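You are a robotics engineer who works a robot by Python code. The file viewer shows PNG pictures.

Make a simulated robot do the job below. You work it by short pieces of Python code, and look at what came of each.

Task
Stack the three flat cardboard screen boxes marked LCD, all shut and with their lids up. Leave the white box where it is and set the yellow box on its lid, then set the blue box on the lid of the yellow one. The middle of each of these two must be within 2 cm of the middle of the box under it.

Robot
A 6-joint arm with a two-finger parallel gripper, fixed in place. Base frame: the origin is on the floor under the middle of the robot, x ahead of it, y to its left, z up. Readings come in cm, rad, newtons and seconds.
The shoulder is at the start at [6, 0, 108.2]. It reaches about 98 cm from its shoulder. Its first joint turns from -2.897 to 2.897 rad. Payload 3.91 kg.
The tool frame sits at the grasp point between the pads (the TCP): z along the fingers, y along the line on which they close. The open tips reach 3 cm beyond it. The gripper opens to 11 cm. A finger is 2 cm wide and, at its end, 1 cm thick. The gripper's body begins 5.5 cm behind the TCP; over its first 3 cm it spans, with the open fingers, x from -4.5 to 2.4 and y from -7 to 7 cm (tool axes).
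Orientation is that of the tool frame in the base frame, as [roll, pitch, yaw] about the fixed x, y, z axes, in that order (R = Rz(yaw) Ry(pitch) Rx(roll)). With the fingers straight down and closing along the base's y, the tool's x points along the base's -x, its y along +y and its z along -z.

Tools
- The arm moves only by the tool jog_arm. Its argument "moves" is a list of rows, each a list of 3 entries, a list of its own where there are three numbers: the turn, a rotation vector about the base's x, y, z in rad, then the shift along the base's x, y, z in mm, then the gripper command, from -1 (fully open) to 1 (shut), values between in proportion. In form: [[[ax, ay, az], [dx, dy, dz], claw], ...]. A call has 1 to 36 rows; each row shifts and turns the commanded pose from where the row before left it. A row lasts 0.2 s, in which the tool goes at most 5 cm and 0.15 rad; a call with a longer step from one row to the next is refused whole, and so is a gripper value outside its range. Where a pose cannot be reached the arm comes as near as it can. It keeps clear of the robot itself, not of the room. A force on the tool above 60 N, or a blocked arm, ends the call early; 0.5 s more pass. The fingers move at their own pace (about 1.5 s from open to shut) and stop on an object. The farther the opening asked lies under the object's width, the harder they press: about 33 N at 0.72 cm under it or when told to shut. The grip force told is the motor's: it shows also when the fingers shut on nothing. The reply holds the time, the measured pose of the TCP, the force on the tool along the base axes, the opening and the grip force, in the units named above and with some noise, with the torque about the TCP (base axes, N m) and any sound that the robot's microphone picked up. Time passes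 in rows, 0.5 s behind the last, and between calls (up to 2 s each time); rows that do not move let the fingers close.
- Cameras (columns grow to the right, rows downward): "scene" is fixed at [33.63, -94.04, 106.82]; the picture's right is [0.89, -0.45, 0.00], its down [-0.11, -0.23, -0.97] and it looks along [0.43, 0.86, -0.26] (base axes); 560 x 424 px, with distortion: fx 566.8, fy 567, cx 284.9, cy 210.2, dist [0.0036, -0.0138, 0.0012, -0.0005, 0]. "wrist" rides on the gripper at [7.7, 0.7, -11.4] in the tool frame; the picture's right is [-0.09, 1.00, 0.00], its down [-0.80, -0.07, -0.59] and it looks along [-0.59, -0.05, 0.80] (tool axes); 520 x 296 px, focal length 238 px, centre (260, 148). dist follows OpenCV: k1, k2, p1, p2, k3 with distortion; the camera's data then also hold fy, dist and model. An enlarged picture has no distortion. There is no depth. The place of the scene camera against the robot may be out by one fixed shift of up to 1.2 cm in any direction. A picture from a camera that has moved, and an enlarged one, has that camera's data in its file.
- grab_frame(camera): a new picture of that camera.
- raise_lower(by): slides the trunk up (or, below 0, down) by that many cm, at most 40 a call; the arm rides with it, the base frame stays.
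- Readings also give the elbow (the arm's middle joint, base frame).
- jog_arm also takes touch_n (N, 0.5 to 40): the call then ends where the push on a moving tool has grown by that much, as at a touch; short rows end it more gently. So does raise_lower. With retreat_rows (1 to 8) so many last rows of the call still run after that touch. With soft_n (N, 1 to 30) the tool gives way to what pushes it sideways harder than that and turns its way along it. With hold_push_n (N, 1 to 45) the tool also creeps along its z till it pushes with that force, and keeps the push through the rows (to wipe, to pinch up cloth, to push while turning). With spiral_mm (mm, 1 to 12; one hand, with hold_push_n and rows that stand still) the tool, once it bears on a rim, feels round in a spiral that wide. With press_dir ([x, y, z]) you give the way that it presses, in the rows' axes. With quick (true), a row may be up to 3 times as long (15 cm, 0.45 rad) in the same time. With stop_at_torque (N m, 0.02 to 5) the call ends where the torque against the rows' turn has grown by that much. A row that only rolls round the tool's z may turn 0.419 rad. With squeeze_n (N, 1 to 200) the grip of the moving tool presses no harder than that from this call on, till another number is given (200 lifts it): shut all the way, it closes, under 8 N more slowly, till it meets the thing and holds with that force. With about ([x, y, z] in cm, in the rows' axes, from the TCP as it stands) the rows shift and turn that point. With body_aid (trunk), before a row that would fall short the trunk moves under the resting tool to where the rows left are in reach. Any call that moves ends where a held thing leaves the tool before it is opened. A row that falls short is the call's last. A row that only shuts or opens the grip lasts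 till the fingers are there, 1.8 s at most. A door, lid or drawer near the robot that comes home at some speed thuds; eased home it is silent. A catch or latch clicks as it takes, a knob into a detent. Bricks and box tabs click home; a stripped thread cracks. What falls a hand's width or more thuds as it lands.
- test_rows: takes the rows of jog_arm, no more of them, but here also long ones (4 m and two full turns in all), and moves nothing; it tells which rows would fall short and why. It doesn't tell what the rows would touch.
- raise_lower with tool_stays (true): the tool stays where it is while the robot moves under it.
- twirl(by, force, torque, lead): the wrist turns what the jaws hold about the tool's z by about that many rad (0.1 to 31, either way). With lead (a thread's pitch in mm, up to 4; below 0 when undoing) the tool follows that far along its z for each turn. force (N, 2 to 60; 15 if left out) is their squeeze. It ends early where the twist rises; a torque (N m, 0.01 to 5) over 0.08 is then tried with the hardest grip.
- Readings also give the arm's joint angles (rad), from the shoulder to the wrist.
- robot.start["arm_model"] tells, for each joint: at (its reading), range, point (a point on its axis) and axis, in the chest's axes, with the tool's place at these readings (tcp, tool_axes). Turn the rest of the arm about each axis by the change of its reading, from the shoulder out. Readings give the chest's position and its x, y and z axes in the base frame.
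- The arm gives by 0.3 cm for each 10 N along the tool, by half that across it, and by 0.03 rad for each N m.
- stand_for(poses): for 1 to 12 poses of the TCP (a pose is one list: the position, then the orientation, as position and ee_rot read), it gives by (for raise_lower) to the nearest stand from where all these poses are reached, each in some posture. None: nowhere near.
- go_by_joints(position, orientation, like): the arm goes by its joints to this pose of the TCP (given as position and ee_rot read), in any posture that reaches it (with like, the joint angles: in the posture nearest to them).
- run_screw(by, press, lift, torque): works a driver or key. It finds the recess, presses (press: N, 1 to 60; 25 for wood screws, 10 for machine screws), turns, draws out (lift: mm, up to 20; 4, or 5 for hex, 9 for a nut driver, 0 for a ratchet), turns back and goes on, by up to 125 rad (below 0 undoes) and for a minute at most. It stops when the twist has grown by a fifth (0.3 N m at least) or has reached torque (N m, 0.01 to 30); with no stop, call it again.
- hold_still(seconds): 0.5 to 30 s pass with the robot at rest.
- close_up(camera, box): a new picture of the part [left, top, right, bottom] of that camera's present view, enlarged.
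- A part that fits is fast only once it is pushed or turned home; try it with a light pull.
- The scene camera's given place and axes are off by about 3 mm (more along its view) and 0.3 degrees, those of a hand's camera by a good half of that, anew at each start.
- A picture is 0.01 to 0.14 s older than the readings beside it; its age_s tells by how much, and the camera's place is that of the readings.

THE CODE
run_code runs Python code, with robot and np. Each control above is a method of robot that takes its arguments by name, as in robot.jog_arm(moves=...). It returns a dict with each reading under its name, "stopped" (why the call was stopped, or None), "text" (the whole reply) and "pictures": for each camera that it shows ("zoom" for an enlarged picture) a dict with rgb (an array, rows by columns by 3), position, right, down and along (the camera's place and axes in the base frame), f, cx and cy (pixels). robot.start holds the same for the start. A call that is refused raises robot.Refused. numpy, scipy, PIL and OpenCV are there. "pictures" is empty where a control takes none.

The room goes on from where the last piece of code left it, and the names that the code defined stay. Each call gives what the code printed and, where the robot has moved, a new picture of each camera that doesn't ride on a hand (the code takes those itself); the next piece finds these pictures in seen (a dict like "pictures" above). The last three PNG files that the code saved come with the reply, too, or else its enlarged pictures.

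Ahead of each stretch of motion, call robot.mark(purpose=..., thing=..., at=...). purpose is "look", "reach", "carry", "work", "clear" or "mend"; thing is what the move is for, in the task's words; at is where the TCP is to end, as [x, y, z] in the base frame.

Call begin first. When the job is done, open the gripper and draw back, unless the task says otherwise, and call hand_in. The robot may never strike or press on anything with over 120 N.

Request:
begin()

```text
The code runs in /workdir/runs/start0.
time: 0.0
position: [48.81, 10.29, 95.73]
ee_rot: [-3.141, -0.001, 3.141]
contact_force: [0.1, -0.8, -0.2]
ft_torque: [0.02, -0.03, 0.01]
finger_gap: 11.01
grip_force: 0.1
joint angles: [-0.232, 0.396, 0.0, 2.105, 0.0, 0.641, 0.232]
elbow: [24.39, 4.59, 143.84]
trunk travel left (down, up): [-50.7, 10.3]
chest position: [-0.01, 0.08, 108.13]
chest axes: [[1.0, -0.0002, -0.0001], [0.0002, 1.0, 0.0], [0.0001, 0.0, 1.0]]
at 0 s; pictures: scene
```

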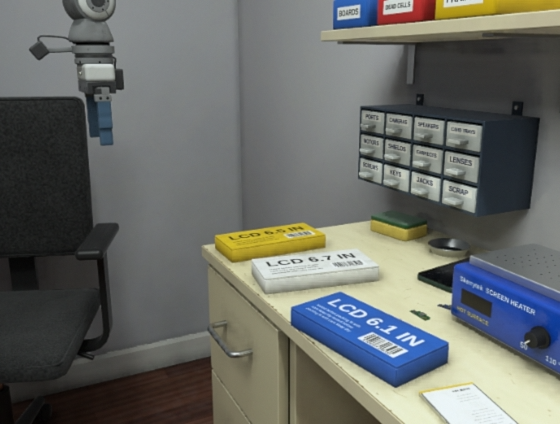

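```python
from PIL import Image
print({k:v for k,v in robot.start.items() if k not in('pictures',)})
s=robot.grab_frame(camera='scene')['pictures']['scene']
print({k:v for k,v in s.items() if k!='rgb'})
w=robot.grab_frame(camera='wrist')['pictures']['wrist']
print({k:v for k,v in w.items() if k!='rgb'})
z=robot.close_up(camera='scene',box=[190,200,470,412])['pictures']['zoom']
print({k:v for k,v in z.items() if k!='rgb'}, z['rgb'].shape)
Image.fromarray(s['rgb']).resize((1120,848),Image.LANCZOS).save('s.png')
Image.fromarray(w['rgb']).resize((1040,592),Image.LANCZOS).save('w.png')
Image.fromarray(z['rgb']).save('z.png')
```

```text
{'stopped': None, 'text': 'time: 0.0\nposition: [48.81, 10.29, 95.73]\nee_rot: [-3.141, -0.001, 3.141]\ncontact_force: [0.1, -0.8, -0.2]\nft_torque: [0.02, -0.03, 0.01]\nfinger_gap: 11.01\ngrip_force: 0.1\njoint angles: [-0.232, 0.396, 0.0, 2.105, 0.0, 0.641, 0.232]\nelbow: [24.39, 4.59, 143.84]\ntrunk travel left (down, up): [-50.7, 10.3]\nchest position: [-0.01, 0.08, 108.13]\nchest axes: [[1.0, -0.0002, -0.0001], [0.0002, 1.0, 0.0], [0.0001, 0.0, 1.0]]', 'time': 0.0, 'position': [48.81, 10.29, 95.73], 'ee_rot': [-3.141, -0.001, 3.141], 'contact_force': [0.1, -0.8, -0.2], 'ft_torque': [0.02, -0.03, 0.01], 'finger_gap': 11.01, 'grip_force': 0.1, 'joint angles': [-0.232, 0.396, 0.0, 2.105, 0.0, 0.641, 0.232], 'elbow': [24.39, 4.59, 143.84], 'trunk travel left (down, up)': [-50.7, 10.3], 'chest position': [-0.01, 0.08, 108.13], 'chest axes': [[1.0, -0.0002, -0.0001], [0.0002, 1.0, 0.0], [0.0001, 0.0, 1.0]], 'arm_model': {'at': [-0.23178, 0.39549, 0.0, 2.10522, 0.0, 0.64106, 0.23195], 'range': [[-2.86234, 2.86234], [-1.46608, 2.05949], [0.0, 0.0], [0.03491, 2.56563], [-2.86234, 2.86234], [-2.00713, 2.00713], [-3.00197, 3.00197]], 'point': [[5.99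, 0.0, -15.98], [5.99, 0.0, 0.02], [10.48, 1.06, 11.09], [24.37, 4.34, 35.48], [34.21, 6.66, 28.25], [48.86, 10.12, 8.08], [48.86, 10.12, 1.08]], 'axis': [[0.0001, 0.0, -1.0], [-0.2298, 0.9732, 0.0], [0.0, 0.0, 0.0], [-0.2298, 0.9732, 0.0], [0.5821, 0.1374, -0.8014], [-0.2298, 0.9732, 0.0], [0.0001, 0.0, -1.0]], 'slides': [False, False, False, False, False, False, False], 'tcp': [48.86, 10.12, -12.42], 'tool_axes': [[-1.0, 0.0002, -0.0001], [0.0002, 1.0, 0.0], [0.0001, 0.0, -1.0]]}}
{'position': array([ 33.63, -94.04, 106.82]), 'right': array([ 0.8937, -0.4487,  0.    ]), 'down': array([-0.1148, -0.2286, -0.9667]), 'along': array([ 0.4337,  0.8639, -0.2558]), 'f': 566.8, 'cx': 284.9, 'cy': 210.2, 'fy': 567.0, 'dist': array([ 0.0036, -0.0138,  0.0012, -0.0005,  0.    ]), 'model': 'radial', 'age_s': 0.087}
{'position': array([ 41.17,  10.72, 107.23]), 'right': array([ 8.800e-02,  9.961e-01, -1.000e-04]), 'down': array([ 0.801 , -0.0707,  0.5944]), 'along': array([ 0.5921, -0.0523, -0.8042]), 'f': 238.5, 'cx': 260.0, 'cy': 148.0, 'age_s': 0.088}
{'position': array([ 33.63, -94.04, 106.82]), 'right': array([ 0.8937, -0.4487,  0.    ]), 'down': array([-0.1148, -0.2286, -0.9667]), 'along': array([ 0.4337,  0.8639, -0.2558]), 'f': 1124.5, 'cx': 190.3, 'cy': 20.2, 'age_s': 0.087} (420, 560, 3)
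at 0 s; pictures: s.png, w.png, z.png
```

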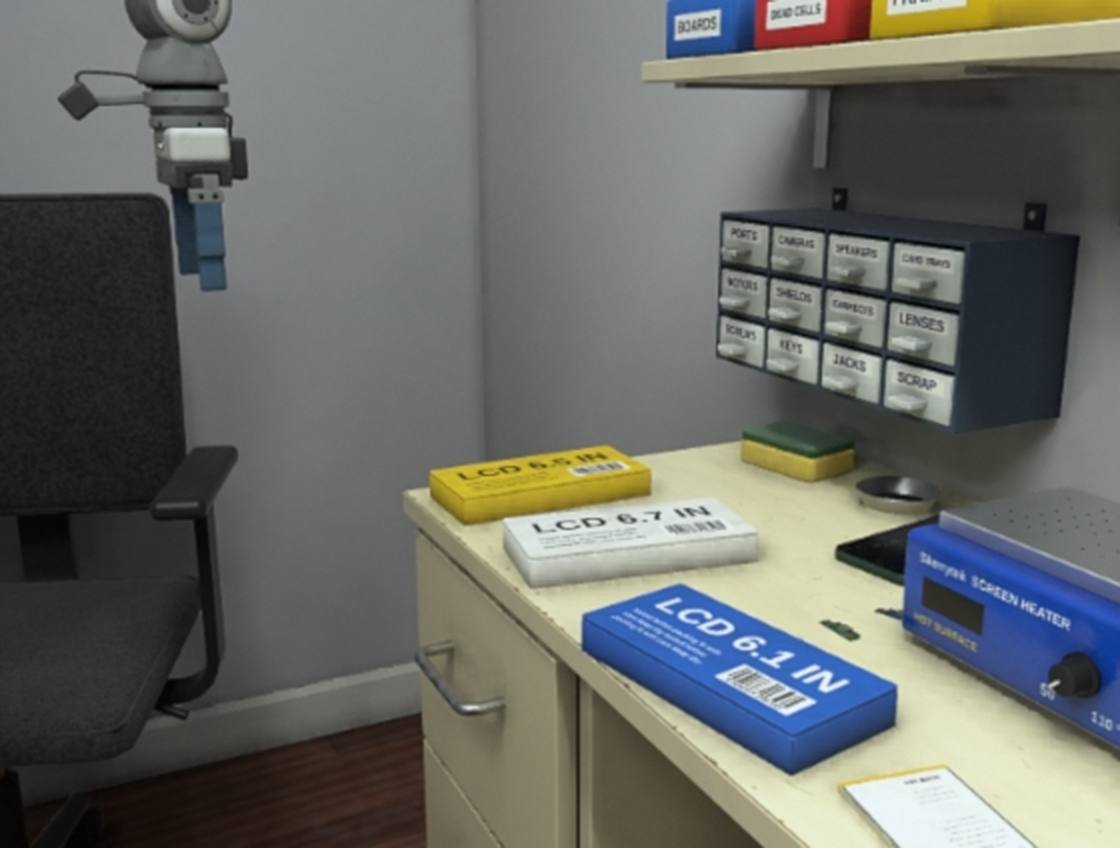

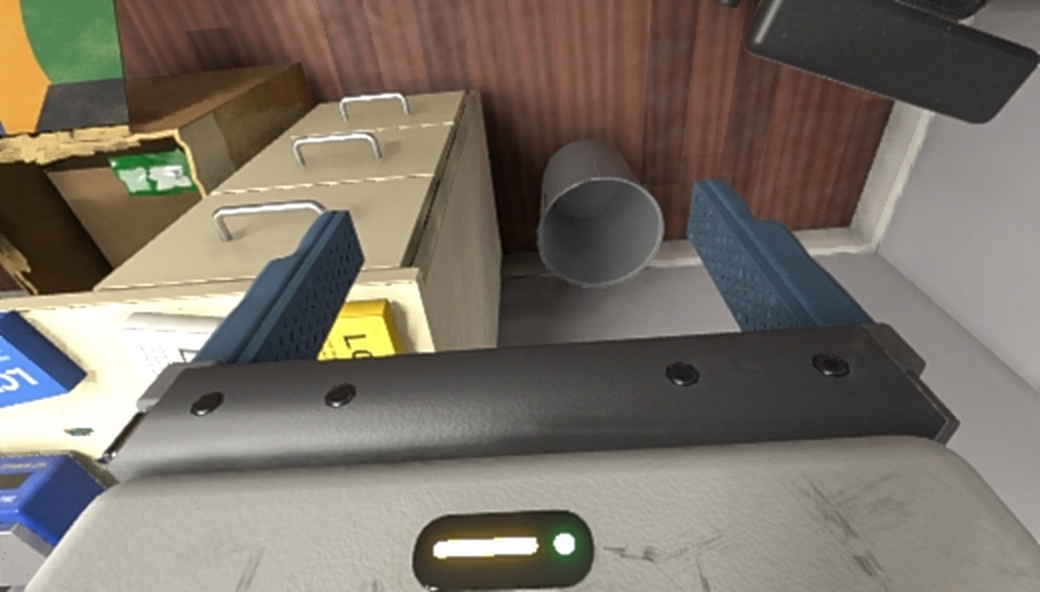

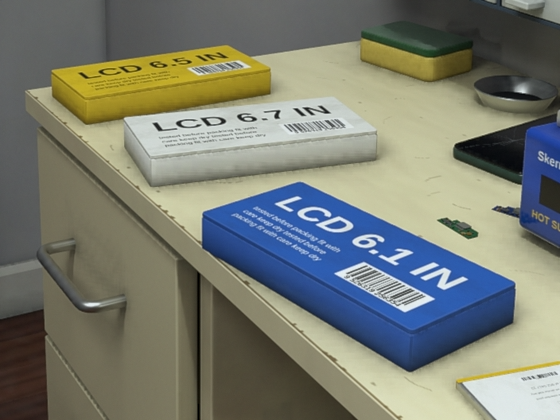

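```python
Z={}
for n,b in dict(y=[200,195,335,297],w=[245,220,390,330],b=[282,272,457,404]).items():
    Z[n]=robot.close_up(camera='scene',box=b)['pictures']['zoom']
    print(n,{k:v for k,v in Z[n].items() if k in('f','cx','cy')},Z[n]['rgb'].shape)
    im=Image.fromarray(Z[n]['rgb']); im.resize((im.width*2,im.height*2),Image.BICUBIC).save(f'z{n}.png')
```

```text
y {'f': 2335.9, 'cx': 351.4, 'cy': 62.5} (420, 560, 3)
w {'f': 2166.6, 'cx': 155.3, 'cy': -37.4} (420, 560, 3)
b {'f': 1807.0, 'cx': 10.2, 'cy': -196.7} (420, 560, 3)
at 0 s; pictures: zy.png, zw.png, zb.png
```

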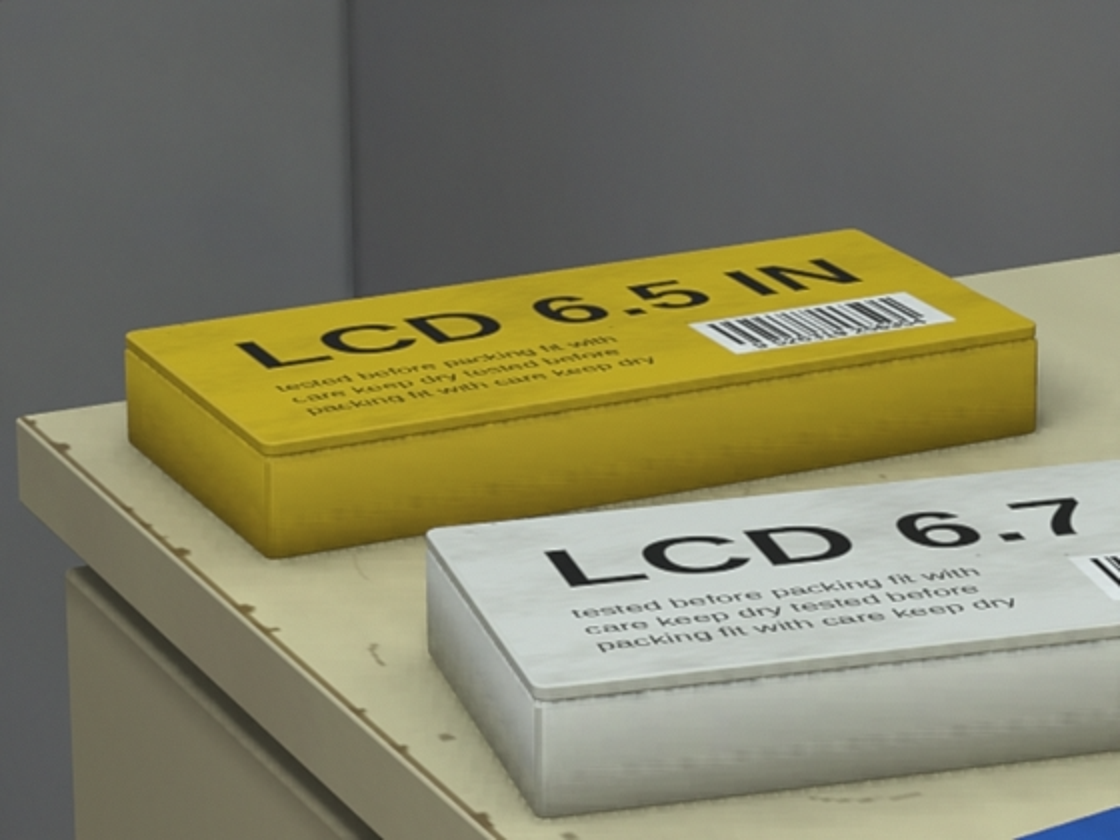

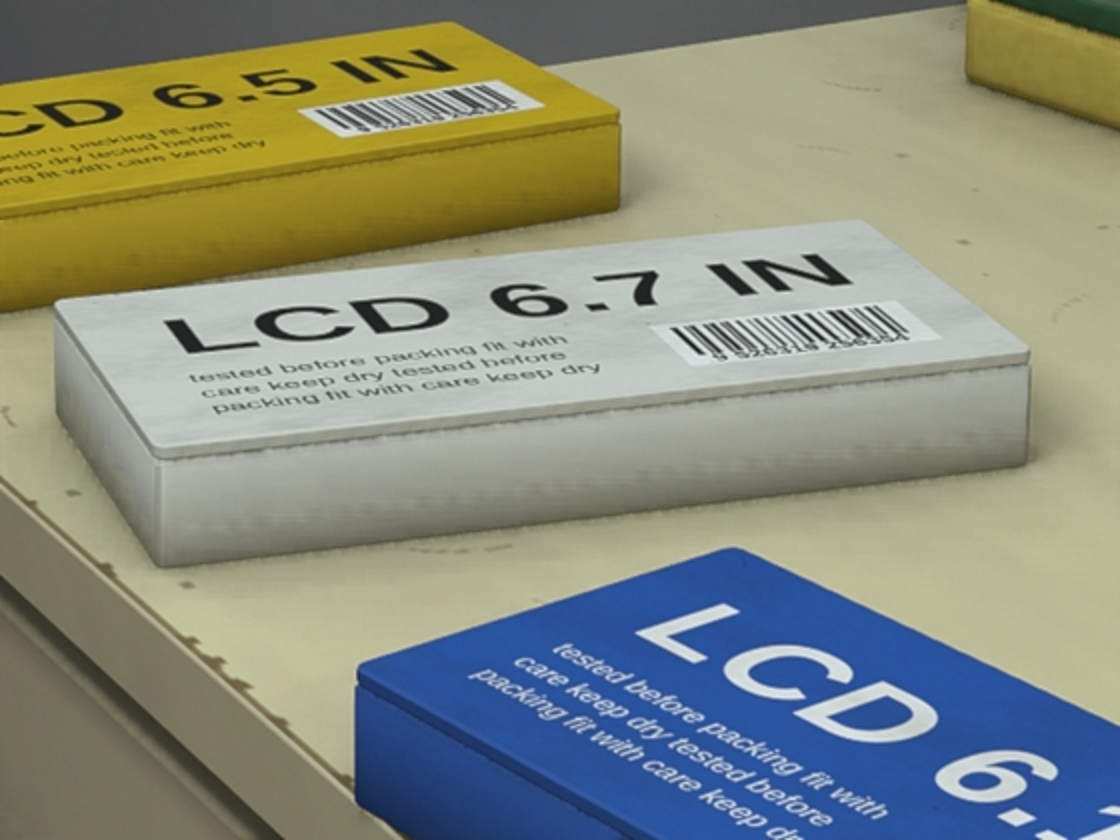

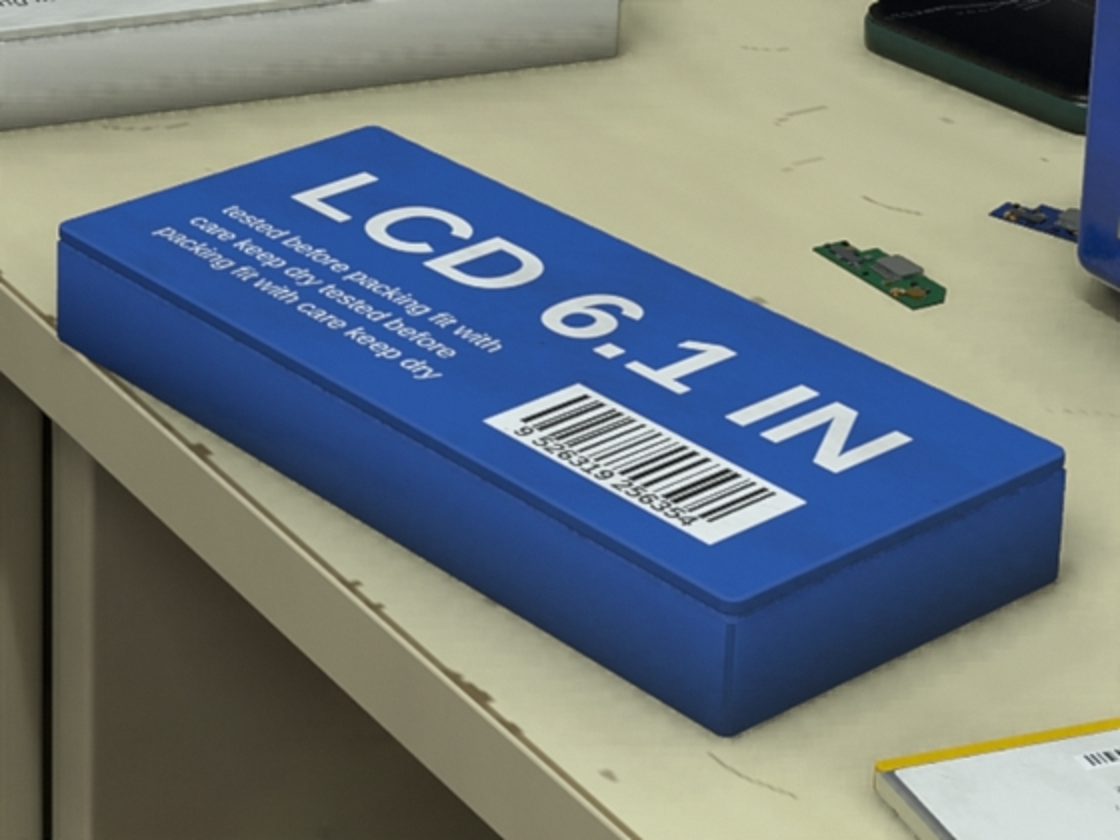

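```python
W={}
for n,b in dict(a=[130,115,250,185],b=[0,135,125,210]).items():
    W[n]=robot.close_up(camera='wrist',box=b)['pictures']['zoom']
    print(n,{k:v for k,v in W[n].items() if k!='rgb'},W[n]['rgb'].shape)
    im=Image.fromarray(W[n]['rgb']); im.resize((im.width*2,im.height*2),Image.BICUBIC).save(f'w{n}.png')
G=robot.close_up(camera='scene',box=[20,30,180,150])['pictures']['zoom']
print({k:v for k,v in G.items() if k!='rgb'})
im=Image.fromarray(G['rgb']); im.resize((im.width*2,im.height*2),Image.BICUBIC).save(f'g.png')
```

```text
a {'position': array([ 41.17,  10.72, 107.23]), 'right': array([ 8.800e-02,  9.961e-01, -1.000e-04]), 'down': array([ 0.801 , -0.0707,  0.5944]), 'along': array([ 0.5921, -0.0523, -0.8042]), 'f': 1008.6, 'cx': 556.0, 'cy': 139.5, 'age_s': 0.088} (296, 520, 3)
b {'position': array([ 41.17,  10.72, 107.23]), 'right': array([ 8.800e-02,  9.961e-01, -1.000e-04]), 'down': array([ 0.801 , -0.0707,  0.5944]), 'along': array([ 0.5921, -0.0523, -0.8042]), 'f': 941.3, 'cx': 1026.1, 'cy': 51.3, 'age_s': 0.088} (296, 520, 3)
{'position': array([ 33.63, -94.04, 106.82]), 'right': array([ 0.8937, -0.4487,  0.    ]), 'down': array([-0.1148, -0.2286, -0.9667]), 'along': array([ 0.4337,  0.8639, -0.2558]), 'f': 1980.5, 'cx': 926.0, 'cy': 630.3, 'age_s': 0.087}
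at 0 s; pictures: wa.png, wb.png, g.png
```

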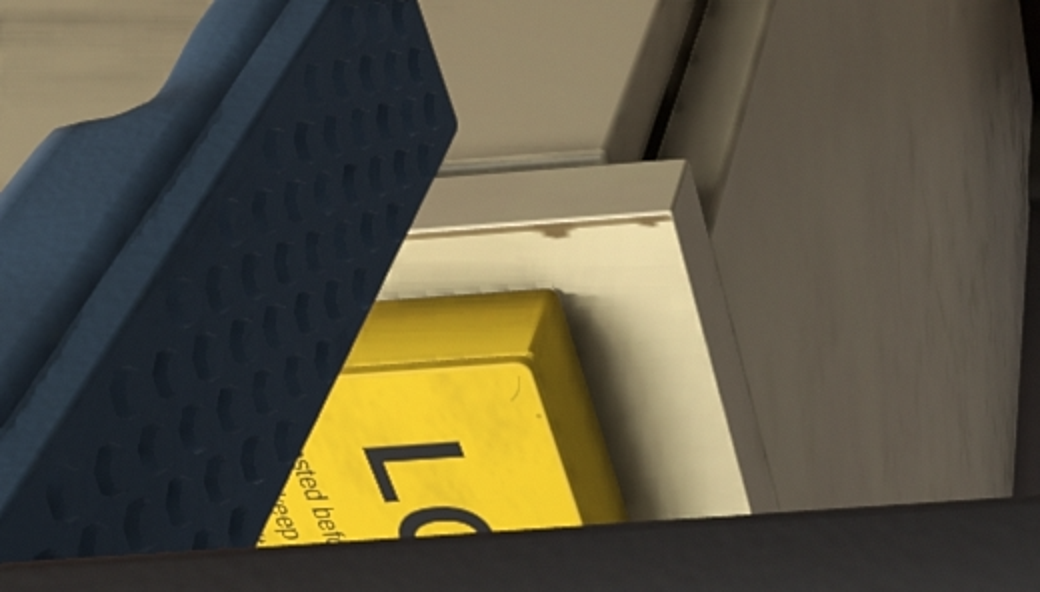

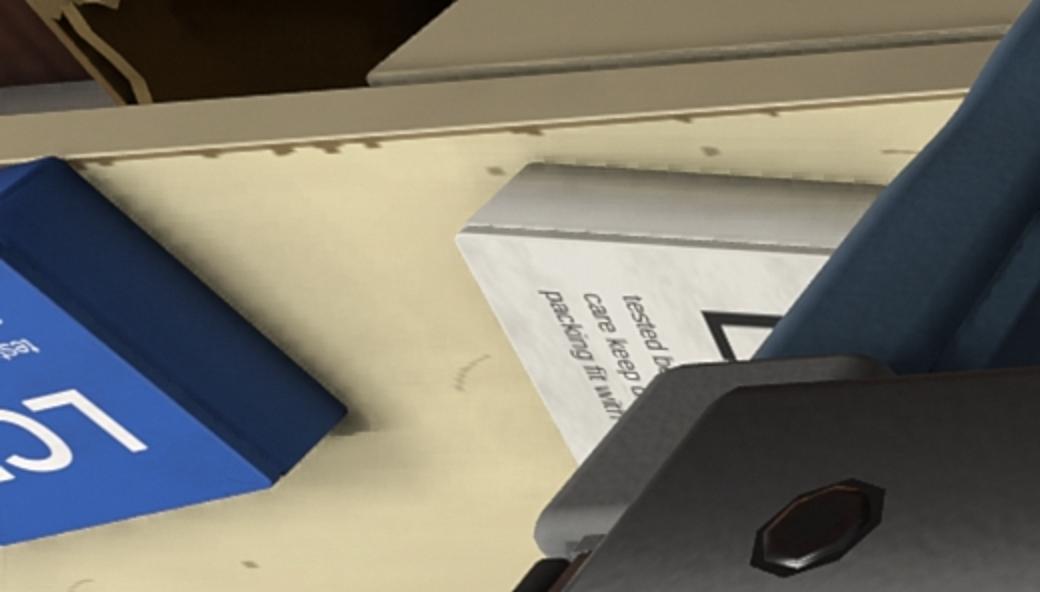

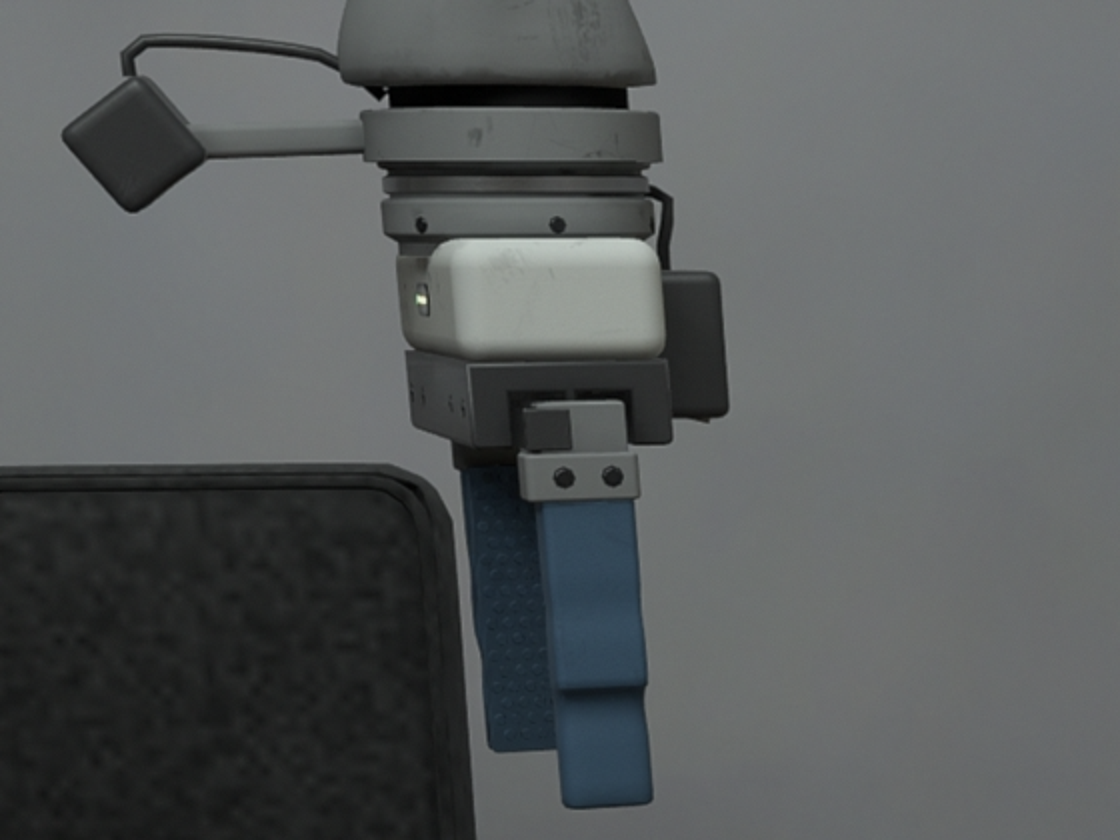

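```python
from scipy.optimize import least_squares
from scipy.spatial.transform import Rotation as Rot
def ray(c,u,v,k=2):
    d=c['along']+c['right']*(u/k-c['cx'])/c['f']+c['down']*(v/k-c['cy'])/c['f']
    return np.array(c['position'],float),d/np.linalg.norm(d)
def proj(c,P,k=2,sh=np.zeros(3)):
    d=np.array(P,float)-c['position']-sh
    zc=d@c['along']
    return np.stack([(d@c['right'])/zc*c['f']+c['cx'],(d@c['down'])/zc*c['f']+c['cy']],-1)*k
def tri(rs):
    A=np.zeros((3,3));b=np.zeros(3)
    for o,d in rs:
        M=np.eye(3)-np.outer(d,d);A+=M;b+=M@o
    P=np.linalg.solve(A,b)
    return P,[np.linalg.norm(np.cross(P-o,d)) for o,d in rs]
def onz(c,u,v,z,k=2,sh=np.zeros(3)):
    o,d=ray(c,u,v,k);o=o+sh;return o+d*(z-o[2])/d[2]
np.set_printoptions(precision=2,suppress=True)
pairs={'tablecorner':((Z['y'],16,418),(W['a'],672,210)),
'y top':((Z['y'],124,333),(W['a'],530,361)),
'y bot':((Z['y'],129,446),(W['a'],558,289)),
'w top':((Z['w'],155,449),(W['b'],455,237)),
'w bot':((Z['w'],160,568),(W['b'],530,162)),
'b top':((Z['b'],372,123),(W['b'],273,488)),
'b bot':((Z['b'],58,338),(W['b'],55,156)),
'spot':((Z['w'],187,585),(W['b'],495,171)),
'spot2':((Z['w'],73,493),(W['b'],711,152))}
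for n,(a,b) in pairs.items():
    print(n,tri([ray(*a),ray(*b)]))
for sy in(-1,1):
  for yy in (5.5,6.5):
    for xx in(-1,1):
        print(sy*yy,xx,proj(G,[48.81+xx,10.29+sy*yy,95.73-3]))
```

```text
tablecorner (array([63.56, -0.11, 74.13]), [np.float64(0.4119604398273964), np.float64(0.41196043982739794)])
y top (array([65.19, -2.86, 76.62]), [np.float64(0.39497292726669864), np.float64(0.3949729272666874)])
y bot (array([65.24, -2.88, 74.1 ]), [np.float64(0.3465646438796242), np.float64(0.34656464387964825)])
w top (array([ 64.52, -25.64,  76.74]), [np.float64(0.28145563627674147), np.float64(0.28145563627671705)])
w bot (array([ 64.53, -25.62,  74.3 ]), [np.float64(0.37418973971028124), np.float64(0.37418973971029634)])
b top (array([ 71.54, -34.51,  76.84]), [np.float64(0.28804297432029125), np.float64(0.2880429743202989)])
b bot (array([ 63.34, -35.96,  74.38]), [np.float64(0.3392303650309828), np.float64(0.3392303650309873)])
spot (array([ 64.68, -26.53,  74.3 ]), [np.float64(0.3509533590632619), np.float64(0.3509533590632693)])
spot2 (array([ 64.6 , -21.44,  74.27]), [np.float64(0.3512331819242251), np.float64(0.35123318192424674)])
-5.5 -1 [533.28 819.27]
-5.5 1 [618.94 813.79]
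-6.5 -1 [540.05 824.83]
-6.5 1 [626.43 819.25]
5.5 -1 [466.2  764.16]
5.5 1 [544.7  759.62]
6.5 -1 [460.7  759.64]
6.5 1 [538.61 755.18]
at 0 s; pictures: none, as the robot has not moved
```

```python
# box: cx,cy,yaw,L,Wd,H ; corner (sl,sw,top): sl along text direction, sw=+1 toward text's top
def corner(p,z0,sl,sw,t):
    cx,cy,a,L,Wd,H=p
    return np.array([cx+sl*L/2*np.cos(a)-sw*Wd/2*np.sin(a),cy+sl*L/2*np.sin(a)+sw*Wd/2*np.cos(a),z0+t*H])
obs=[('y',(-1,1,1),'s',Z['y'],122,332),('y',(1,1,1),'s',Z['y'],855,227),('y',(1,-1,1),'s',Z['y'],1039,324),('y',(-1,-1,1),'s',Z['y'],266,445),
('y',(-1,1,0),'s',Z['y'],127,446),('y',(-1,-1,0),'s',Z['y'],270,560),('y',(1,-1,0),'s',Z['y'],1038,431),
('w',(-1,1,1),'s',Z['w'],52,299),('w',(1,1,1),'s',Z['w'],861,218),('w',(1,-1,1),'s',Z['w'],1033,350),('w',(-1,-1,1),'s',Z['w'],155,449),
('w',(-1,1,0),'s',Z['w'],55,413),('w',(-1,-1,0),'s',Z['w'],159,569),('w',(1,-1,0),'s',Z['w'],1029,464),
('b',(-1,1,1),'s',Z['b'],372,122),('b',(1,1,1),'s',Z['b'],1068,451),('b',(1,-1,1),'s',Z['b'],731,604),('b',(-1,-1,1),'s',Z['b'],56,225),
('b',(-1,-1,0),'s',Z['b'],56,338),('b',(1,-1,0),'s',Z['b'],728,740),('b',(1,1,0),'s',Z['b'],1060,579),
('y',(-1,1,1),'w',W['a'],531,360),('y',(-1,1,0),'w',W['a'],559,288),
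('w',(-1,-1,1),'w',W['b'],453,235),('w',(-1,-1,0),'w',W['b'],530,161),
('b',(-1,1,1),'w',W['b'],274,488),('b',(-1,1,0),'w',W['b'],350,411),('b',(-1,-1,0),'w',W['b'],55,154)]
fobs=[([47.81,10.29-6.5,92.73],562,809),([49.81,10.29-6.5,92.73],653,804),([47.81,10.29+5.5,92.73],492,753)]
def adj(c,sh,rv):
    R=Rot.from_rotvec(rv).as_matrix()
    d=dict(c);d['position']=c['position']+sh
    for k in('right','down','along'):d[k]=R@c[k]
    return d
def unpack(x): return dict(y=x[0:6],w=x[6:12],b=x[12:18]),x[18],x[19:22],x[22:25],x[25:28],x[28:31]
def res(x):
    B,z0,ss,sr,ws,wr=unpack(x);r=[]
    for n,c,cam,C,u,v in obs:
        C2=adj(C,ss,sr) if cam=='s' else adj(C,ws,wr)
        r+=list((proj(C2,corner(B[n],z0,*c))-[u,v])/2)
    for P,u,v in fobs: r+=list((proj(adj(G,ss,sr),P)-[u,v])/5)
    r+=list(ss/0.7)+list(sr/0.004)+list(ws/0.17)+list(wr/0.003)
    return np.array(r)
x0=np.array([74,-7,0,18,8,2.5, 74,-23,-.2,18,8,2.5, 69,-44,-1.4,18,8,2.5, 74.2]+[0]*12,float)
sol=least_squares(res,x0);B,z0,ss,sr,ws,wr=unpack(sol.x)
np.set_printoptions(precision=3,suppress=True)
print(B,z0,ss,sr,ws,wr);print(sol.fun)
print(np.sqrt(np.diag(np.linalg.inv(sol.jac.T@sol.jac))))
```

```text
{'y': array([73.963, -6.823,  0.002, 17.992,  8.409,  2.467]), 'w': array([ 73.942, -22.797,  -0.176,  17.951,   8.504,   2.459]), 'b': array([ 68.883, -43.841,  -1.397,  17.932,   8.408,   2.474])} 73.88242343270174 [-0.517 -0.504 -0.332] [0.002 0.003 0.001] [ 0.157 -0.011 -0.141] [ 0.004 -0.     0.   ]
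[ 0.256  0.892 -0.196  0.348  0.243 -0.54   0.011  0.083 -0.252 -1.901
 -0.324  0.593 -0.109 -0.087  0.163  0.492  0.045 -0.216  0.191 -0.399
  0.667 -0.69  -0.232 -0.285 -0.521  0.395 -0.23   0.577  0.423  0.902
  0.555 -0.216  1.1   -0.517 -0.312 -0.274 -0.259  0.394 -1.016  0.277
 -0.469  0.074  0.007  1.068 -0.275 -0.693  0.581 -0.709 -0.607  0.555
  0.121 -0.488 -0.236  0.234  0.389  0.035  0.889  0.402 -0.199  0.272
 -0.161 -0.054 -0.739 -0.719 -0.474  0.385  0.739  0.362  0.923 -0.067
 -0.831  1.247 -0.098  0.144]
[0.196 0.21  0.005 0.132 0.083 0.035 0.208 0.252 0.004 0.128 0.093 0.03
 0.204 0.346 0.004 0.129 0.063 0.03  0.157 0.295 0.637 0.182 0.001 0.002
 0.003 0.119 0.17  0.134 0.002 0.002 0.003]
at 0 s; pictures: none, as the robot has not moved
```

```python
def Rtool(a): return Rot.from_rotvec([0,0,a])*Rot.from_matrix(np.diag([-1.,1,-1]))
last=robot.start
def bez(P,t):
    P=[np.array(p,float) for p in P]
    while len(P)>1: P=[(1-t)*a+t*b for a,b in zip(P[:-1],P[1:])]
    return P[0]
def plan(ctrl,yaw,claw,vmax=3.6,wmax=0.12,rot_span=(0,1),nmin=3,frm=None):
    frm=frm or last
    p0=np.array(frm['position'],float);R0=Rot.from_euler('xyz',frm['ee_rot'])
    pts=np.array([bez([p0]+list(ctrl),t) for t in np.linspace(0,1,400)])
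    s=np.r_[0,np.cumsum(np.linalg.norm(np.diff(pts,axis=0),axis=1))];Ltot=s[-1]
    rv=(Rtool(yaw)*R0.inv()).as_rotvec() if yaw is not None else np.zeros(3)
    for n in range(nmin,37):
        u=(1-np.cos(np.pi*np.linspace(0,1,n+1)))/2
        Q=np.stack([np.interp(u*Ltot,s,pts[:,i]) for i in range(3)],1)
        q=np.clip((u-rot_span[0])/(rot_span[1]-rot_span[0]),0,1)
        if rot_span!=(0,1): q=0.5*q+0.5*(1-np.cos(np.pi*q))/2
        dQ=np.diff(Q,axis=0);dq=np.diff(q)
        if np.linalg.norm(dQ,axis=1).max()<=vmax and dq.max()*np.linalg.norm(rv)<=wmax:break
    return [[(rv*a).tolist(),(d*10).tolist(),claw] for a,d in zip(dq,dQ)],Q
def run(rows,**k):
    global last
    last=robot.jog_arm(moves=rows,**k);print(last['text']);return last
def save(c,n,k=2):
    im=Image.fromarray(c['rgb']); im.resize((im.width*k,im.height*k),Image.BICUBIC).save(n)
from PIL import ImageDraw
def overlay(c,boxes,n,cam=None):
    im=Image.fromarray(c['rgb']); im=im.resize((im.width*2,im.height*2),Image.BICUBIC);d=ImageDraw.Draw(im)
    cam=cam or c
    for p,zz in boxes:
        for t in(0,1):
            for sl,sw in[(-1,-1),(-1,1),(1,1),(1,-1)]:
                u,v=proj(cam,corner(p,zz,sl,sw,t));d.ellipse([u-2,v-2,u+2,v+2],fill='red')
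        q=[tuple(proj(cam,corner(p,zz,sl,sw,1))) for sl,sw in[(-1,-1),(-1,1),(1,1),(1,-1),(-1,-1)]]
        d.line(q,fill='magenta',width=1)
    im.save(n)
poses=[[B[n][0],B[n][1],zz]+Rtool(B[n][2]).as_euler('xyz').tolist() for n in 'ywb' for zz in(77.3,88)]
print(robot.stand_for(poses=poses)['text'])
tgt=[B['y'][0],B['y'][1],83.0]
rows,Q=plan([[68,-2.8,95],[tgt[0],tgt[1],92],tgt],B['y'][2],-1)
print(Q);t=robot.test_rows(moves=rows);print(t['text'])
```

```text
by: None
[[48.81  10.29  95.73 ]
 [49.1   10.092 95.719]
 [49.96   9.506 95.683]
 [51.355  8.554 95.616]
 [53.233  7.274 95.505]
 [55.519  5.715 95.332]
 [58.124  3.941 95.071]
 [60.942  2.021 94.681]
 [63.854  0.04  94.107]
 [66.72  -1.91  93.264]
 [69.368 -3.709 92.036]
 [71.551 -5.19  90.309]
 [72.992 -6.167 88.168]
 [73.678 -6.631 86.056]
 [73.911 -6.788 84.391]
 [73.96  -6.821 83.352]
 [73.963 -6.823 83.   ]]
every row is in reach
at 0 s; pictures: scene
```

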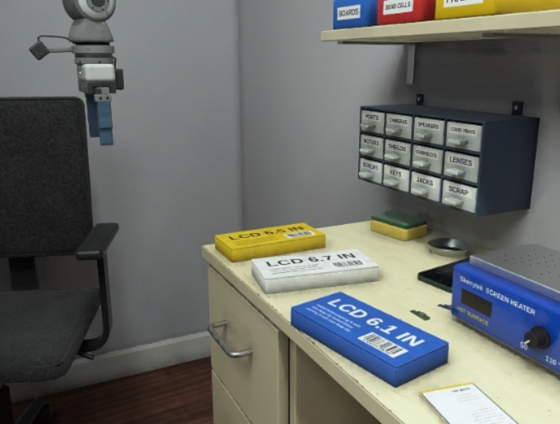

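```python
for p in poses: print(np.round(p,2),robot.stand_for(poses=[p])['text'])
def rows_to(seq,frm=None):
    frm=frm or last
    p=np.array(frm['position'],float);R=Rot.from_euler('xyz',frm['ee_rot']);out=[]
    for P,Rn in seq:
        out.append([(Rn*R.inv()).as_rotvec().tolist(),((np.array(P)-p)*10).tolist(),-1]);p=np.array(P,float);R=Rn
    return out
Y,Wh,Bl=B['y'],B['w'],B['b']
seq=[([*Y[:2],83],Rtool(Y[2])),([*Y[:2],77.3],Rtool(Y[2])),([*Y[:2],83],Rtool(Y[2])),([*Wh[:2],83],Rtool(Wh[2])),([*Wh[:2],79.8],Rtool(Wh[2])),([*Wh[:2],85],Rtool(Wh[2])),
([*Bl[:2],84],Rtool(Bl[2])),([*Bl[:2],77.3],Rtool(Bl[2])),([*Bl[:2],85],Rtool(Bl[2])),([*Wh[:2],85],Rtool(Wh[2]))]
print(robot.test_rows(moves=rows_to(seq))['text'])
am=robot.start['arm_model'];P=np.array(am['point'])
print(np.linalg.norm(P[3]-P[1]),np.linalg.norm(P[5]-P[3]))
```

```text
[73.96 -6.82 77.3  -3.14  0.   -3.14] by: -10.0
[73.96 -6.82 88.   -3.14  0.   -3.14] by: 0.0
[ 73.94 -22.8   77.3   -3.14   0.     2.97] by: -10.0
[ 73.94 -22.8   88.    -3.14   0.     2.97] by: 0.0
[ 68.88 -43.84  77.3    3.14   0.     1.74] by: None
[ 68.88 -43.84  88.     3.14   0.     1.74] by: None
every row is in reach
40.17550995320407 37.201189497111514
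at 0 s; pictures: scene
```

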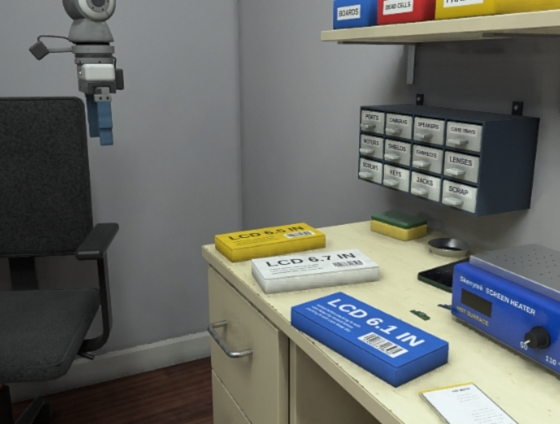

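```python
robot.mark(purpose='reach',thing='yellow box',at=[float(Y[0]),float(Y[1]),77.4])
run(rows)
w1=robot.grab_frame(camera='wrist')['pictures']['wrist']
overlay(w1,[(B[n],z0) for n in 'ywb'],'w1.png')
s1=robot.close_up(camera='scene',box=[190,160,390,310])['pictures']['zoom']
overlay(s1,[(B[n],z0) for n in 'yw'],'s1.png',adj(s1,ss,sr))
```

```text
time: 3.5
position: [74.08, -7.02, 83.11]
ee_rot: [-3.141, -0.001, 3.141]
contact_force: [-0.2, -0.4, 0.5]
ft_torque: [0.0, 0.01, 0.01]
finger_gap: 11.01
grip_force: 0.0
joint angles: [0.103, 1.084, 0.0, 1.157, 0.0, 0.901, -0.103]
elbow: [42.88, -4.02, 123.56]
joints allow a turn about the tool's z of: [2.967, -2.793]
trunk travel left (down, up): [-50.7, 10.3]
chest position: [0.02, 0.08, 108.13]
chest axes: [[1.0, -0.0002, -0.0004], [0.0002, 1.0, 0.0], [0.0004, 0.0, 1.0]]
at 4 s; pictures: scene, w1.png, s1.png
```

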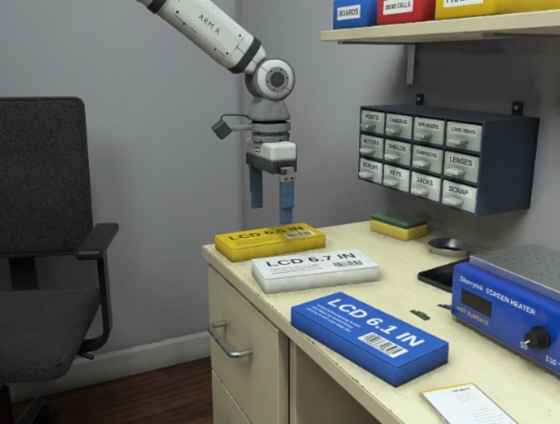

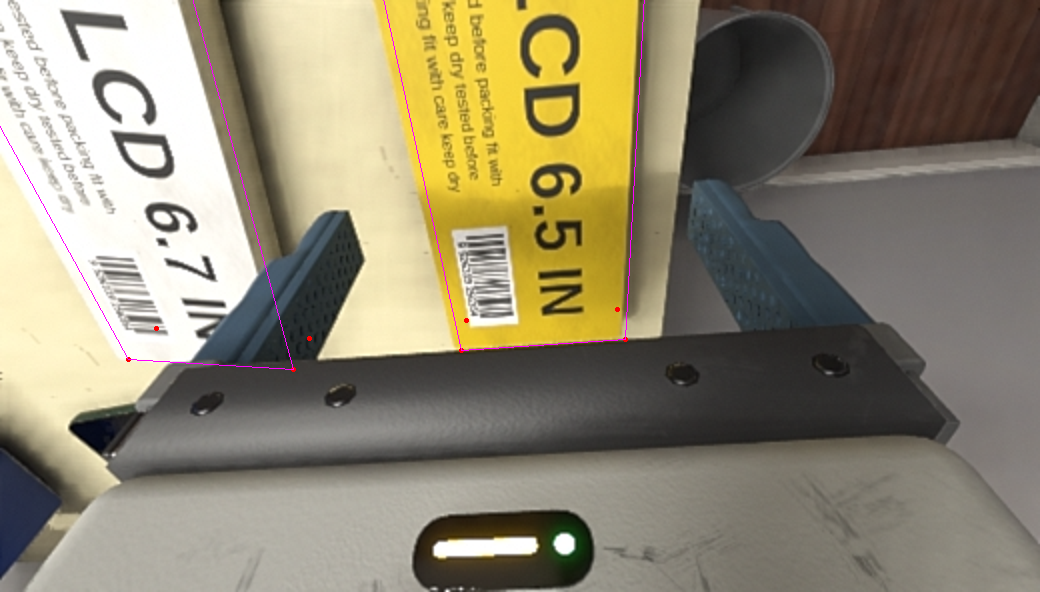

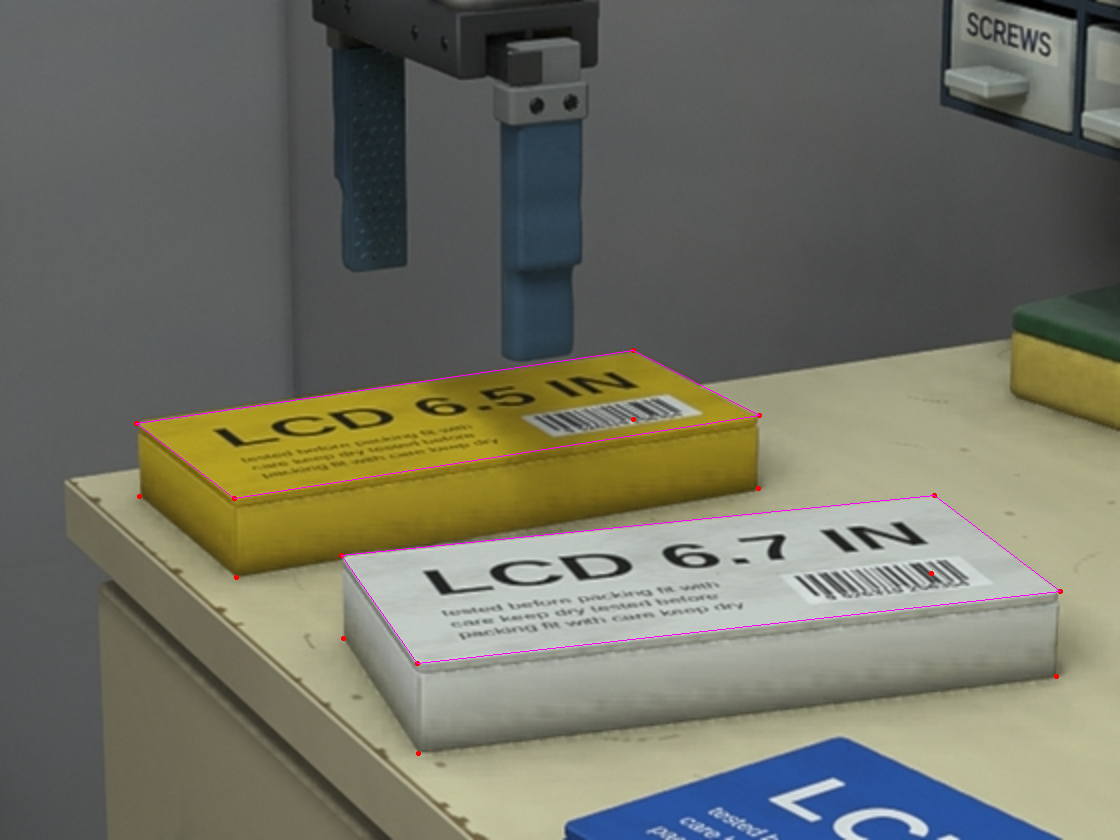

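```python
import cv2
img=w1['rgb'].astype(float)
def edge(ch,v,u0,u1,sign):
    a=ch[v-1:v+2,u0:u1].mean(0);g=np.diff(a)*sign;i=int(np.argmax(g))
    lo,hi=max(i-1,0),min(i+2,len(g));wg=np.clip(g[lo:hi],0,None)
    return (u0+(np.arange(lo,hi)*wg).sum()/wg.sum()+1)*2,(v+.5)*2
lines=[]
for v in(5,30,60,85,120,160):
    u=int((375+(455-375)*v*2/350)/2);lines.append(('y',-1,w1,*edge(img[...,2],v,u-7,u+7,-1)))
for v in(5,30,60,80):
    u=int((640+(620-640)*v*2/340)/2);lines.append(('y',1,w1,*edge(img[...,0],v,u-5,u+5,-1)))
for v in(5,30,60,90,120):
    u=int((178+(258-178)*v*2/272)/2);lines.append(('w',1,w1,*edge(img[...,2],v,u-5,u+5,-1)))
for v in(90,120,150,170):
    u=int((0+(112-0)*(v*2-150)/208)/2);lines.append(('w',-1,w1,*edge(img[...,2],v,max(u-7,0),u+7,1)))
print([(l[0],l[1],round(l[3],1),l[4]) for l in lines])
p1=np.array(last['position'])
fobs2=[(p1+[-1,5.5,-3],349,272),(p1+[1,5.5,-3],408,266),(p1+[1,-6.5,-3],574,355),(p1+[-1,-5.5,-3],502,356)]
def lres(C,p,zz,sw,u,v):
    a=proj(C,corner(p,zz,-0.5,sw,1));b=proj(C,corner(p,zz,1,sw,1));t=(b-a)/np.linalg.norm(b-a)
    return t[0]*(v-a[1])-t[1]*(u-a[0])
def res2(x):
    B,z0,ss,sr,ws,wr=unpack(x);r=list(res(x))
    for n,sw,C,u,v in lines:r.append(lres(adj(C,ws,wr),B[n],z0,sw,u,v)/2)
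    for P,u,v in fobs2:r+=list((proj(adj(s1,ss,sr),P)-[u,v])/4)
    return np.array(r)
sol=least_squares(res2,sol.x);B,z0,ss,sr,ws,wr=unpack(sol.x)
print(B,z0,ss,sr,ws,wr);print(sol.fun)
print(np.sqrt(np.diag(np.linalg.inv(sol.jac.T@sol.jac))))
for sy in(-1,1):
    for xx in(-1,1):print(sy,xx,proj(adj(w1,ws,wr),p1+[xx,sy*5.5,-3]),proj(w1,p1+[xx,sy*5.5,-3]))
```

```text
[('y', -1, np.float64(376.2), 11.0), ('y', -1, np.float64(388.0), 61.0), ('y', -1, np.float64(401.9), 121.0), ('y', -1, np.float64(413.8), 171.0), ('y', -1, np.float64(429.8), 241.0), ('y', -1, np.float64(448.1), 321.0), ('y', 1, np.float64(638.0), 11.0), ('y', 1, np.float64(635.7), 61.0), ('y', 1, np.float64(632.4), 121.0), ('y', 1, np.float64(630.6), 161.0), ('w', 1, np.float64(180.8), 11.0), ('w', 1, np.float64(195.6), 61.0), ('w', 1, np.float64(212.8), 121.0), ('w', 1, np.float64(230.5), 181.0), ('w', 1, np.float64(248.1), 241.0), ('w', -1, np.float64(16.0), 181.0), ('w', -1, np.float64(50.2), 241.0), ('w', -1, np.float64(84.5), 301.0), ('w', -1, np.float64(107.8), 341.0)]
{'y': array([73.939, -7.043, -0.001, 17.986,  8.47 ,  2.461]), 'w': array([ 73.879, -23.061,  -0.178,  17.952,   8.47 ,   2.464]), 'b': array([ 68.775, -44.112,  -1.399,  17.926,   8.411,   2.482])} 73.95238170395847 [-0.707 -0.715 -0.276] [ 0.002  0.003 -0.   ] [ 0.167  0.037 -0.137] [ 0.001 -0.001 -0.004]
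[ 0.164  0.59  -0.354  0.374  0.367 -0.164 -0.039  0.148 -0.351 -2.394
 -0.377  0.484  0.02   0.147  0.35   0.591  0.355 -0.036  0.047 -0.525
  0.511 -0.949 -0.041 -0.058 -0.672  0.257 -0.372  0.572  0.545  0.932
  0.606 -0.326  1.049 -0.631 -0.28  -0.242 -0.224  0.619 -1.07   0.399
 -0.426  0.181 -0.277  1.225 -0.439 -0.507  0.129 -0.506 -0.921  0.679
  0.183 -0.73  -0.064 -0.068  0.404  0.182  0.854  0.825 -0.28   0.692
 -0.312  0.386 -1.01  -1.022 -0.394  0.452  0.719 -0.05   0.982  0.219
 -0.806  0.342 -0.483 -1.338  0.081  0.025  0.041 -0.05   0.101  0.281
  0.032 -0.011  0.157  0.09   0.242  0.118  0.207  0.095 -0.016  0.186
  0.248  0.259  0.081  0.92  -0.095 -0.034 -0.343  0.004 -0.362 -0.629
 -0.541]
[0.097 0.161 0.003 0.076 0.04  0.03  0.106 0.147 0.003 0.072 0.049 0.025
 0.122 0.15  0.003 0.074 0.041 0.026 0.081 0.257 0.238 0.155 0.001 0.001
 0.002 0.111 0.159 0.091 0.002 0.002 0.002]
-1 -1 [354.872 210.685] [358.18  213.266]
-1 1 [371.693 261.938] [374.331 263.791]
1 -1 [694.712 181.319] [693.568 185.824]
1 1 [687.381 236.574] [686.205 240.078]
at 4 s; pictures: none, as the robot has not moved
```

```python
Y,Wh,Bl=B['y'],B['w'],B['b']
g=[float(Y[0]),float(Y[1]),77.35]
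robot.mark(purpose='reach',thing='yellow box',at=g)
rows,Q=plan([g],Y[2],-1,vmax=1.6)
run(rows,touch_n=8)
if last['stopped'] is None:
    run([[[0,0,0],[0,0,0],1]],squeeze_n=15)
w2=robot.grab_frame(camera='wrist')['pictures']['wrist'];save(w2,'w2.png')
s2=robot.close_up(camera='scene',box=[190,160,390,310])['pictures']['zoom']
overlay(s2,[(B[n],z0) for n in 'yw'],'s2.png',adj(s2,ss,sr))
```

```text
time: 6.3
position: [73.91, -6.91, 77.52]
ee_rot: [-3.141, -0.001, 3.141]
contact_force: [-0.6, 0.6, 0.7]
ft_torque: [0.01, -0.01, -0.01]
finger_gap: 11.01
grip_force: 0.0
joint angles: [0.103, 1.176, 0.0, 1.136, 0.0, 0.829, -0.101]
elbow: [44.18, -4.01, 120.23]
joints allow a turn about the tool's z of: [2.967, -2.793]
trunk travel left (down, up): [-50.7, 10.3]
chest position: [0.02, 0.08, 108.13]
chest axes: [[1.0, -0.0002, -0.0003], [0.0002, 1.0, 0.0], [0.0003, 0.0, 1.0]]
time: 8.9
position: [73.89, -6.93, 77.55]
ee_rot: [-3.141, -0.003, 3.141]
contact_force: [-0.2, -0.4, 0.0]
mean force: [0.05, 0.01, 0.04]
ft_torque: [-0.02, -0.05, 0.01]
finger_gap: 8.47
grip_force: 12.7
joint angles: [0.103, 1.176, 0.0, 1.136, 0.0, 0.831, -0.103]
elbow: [44.18, -4.01, 120.23]
joints allow a turn about the tool's z of: [2.967, -2.793]
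trunk travel left (down, up): [-50.7, 10.3]
chest position: [0.02, 0.08, 108.13]
chest axes: [[1.0, -0.0001, -0.0003], [0.0001, 1.0, 0.0], [0.0003, 0.0, 1.0]]
at 9 s; pictures: scene, w2.png, s2.png
```

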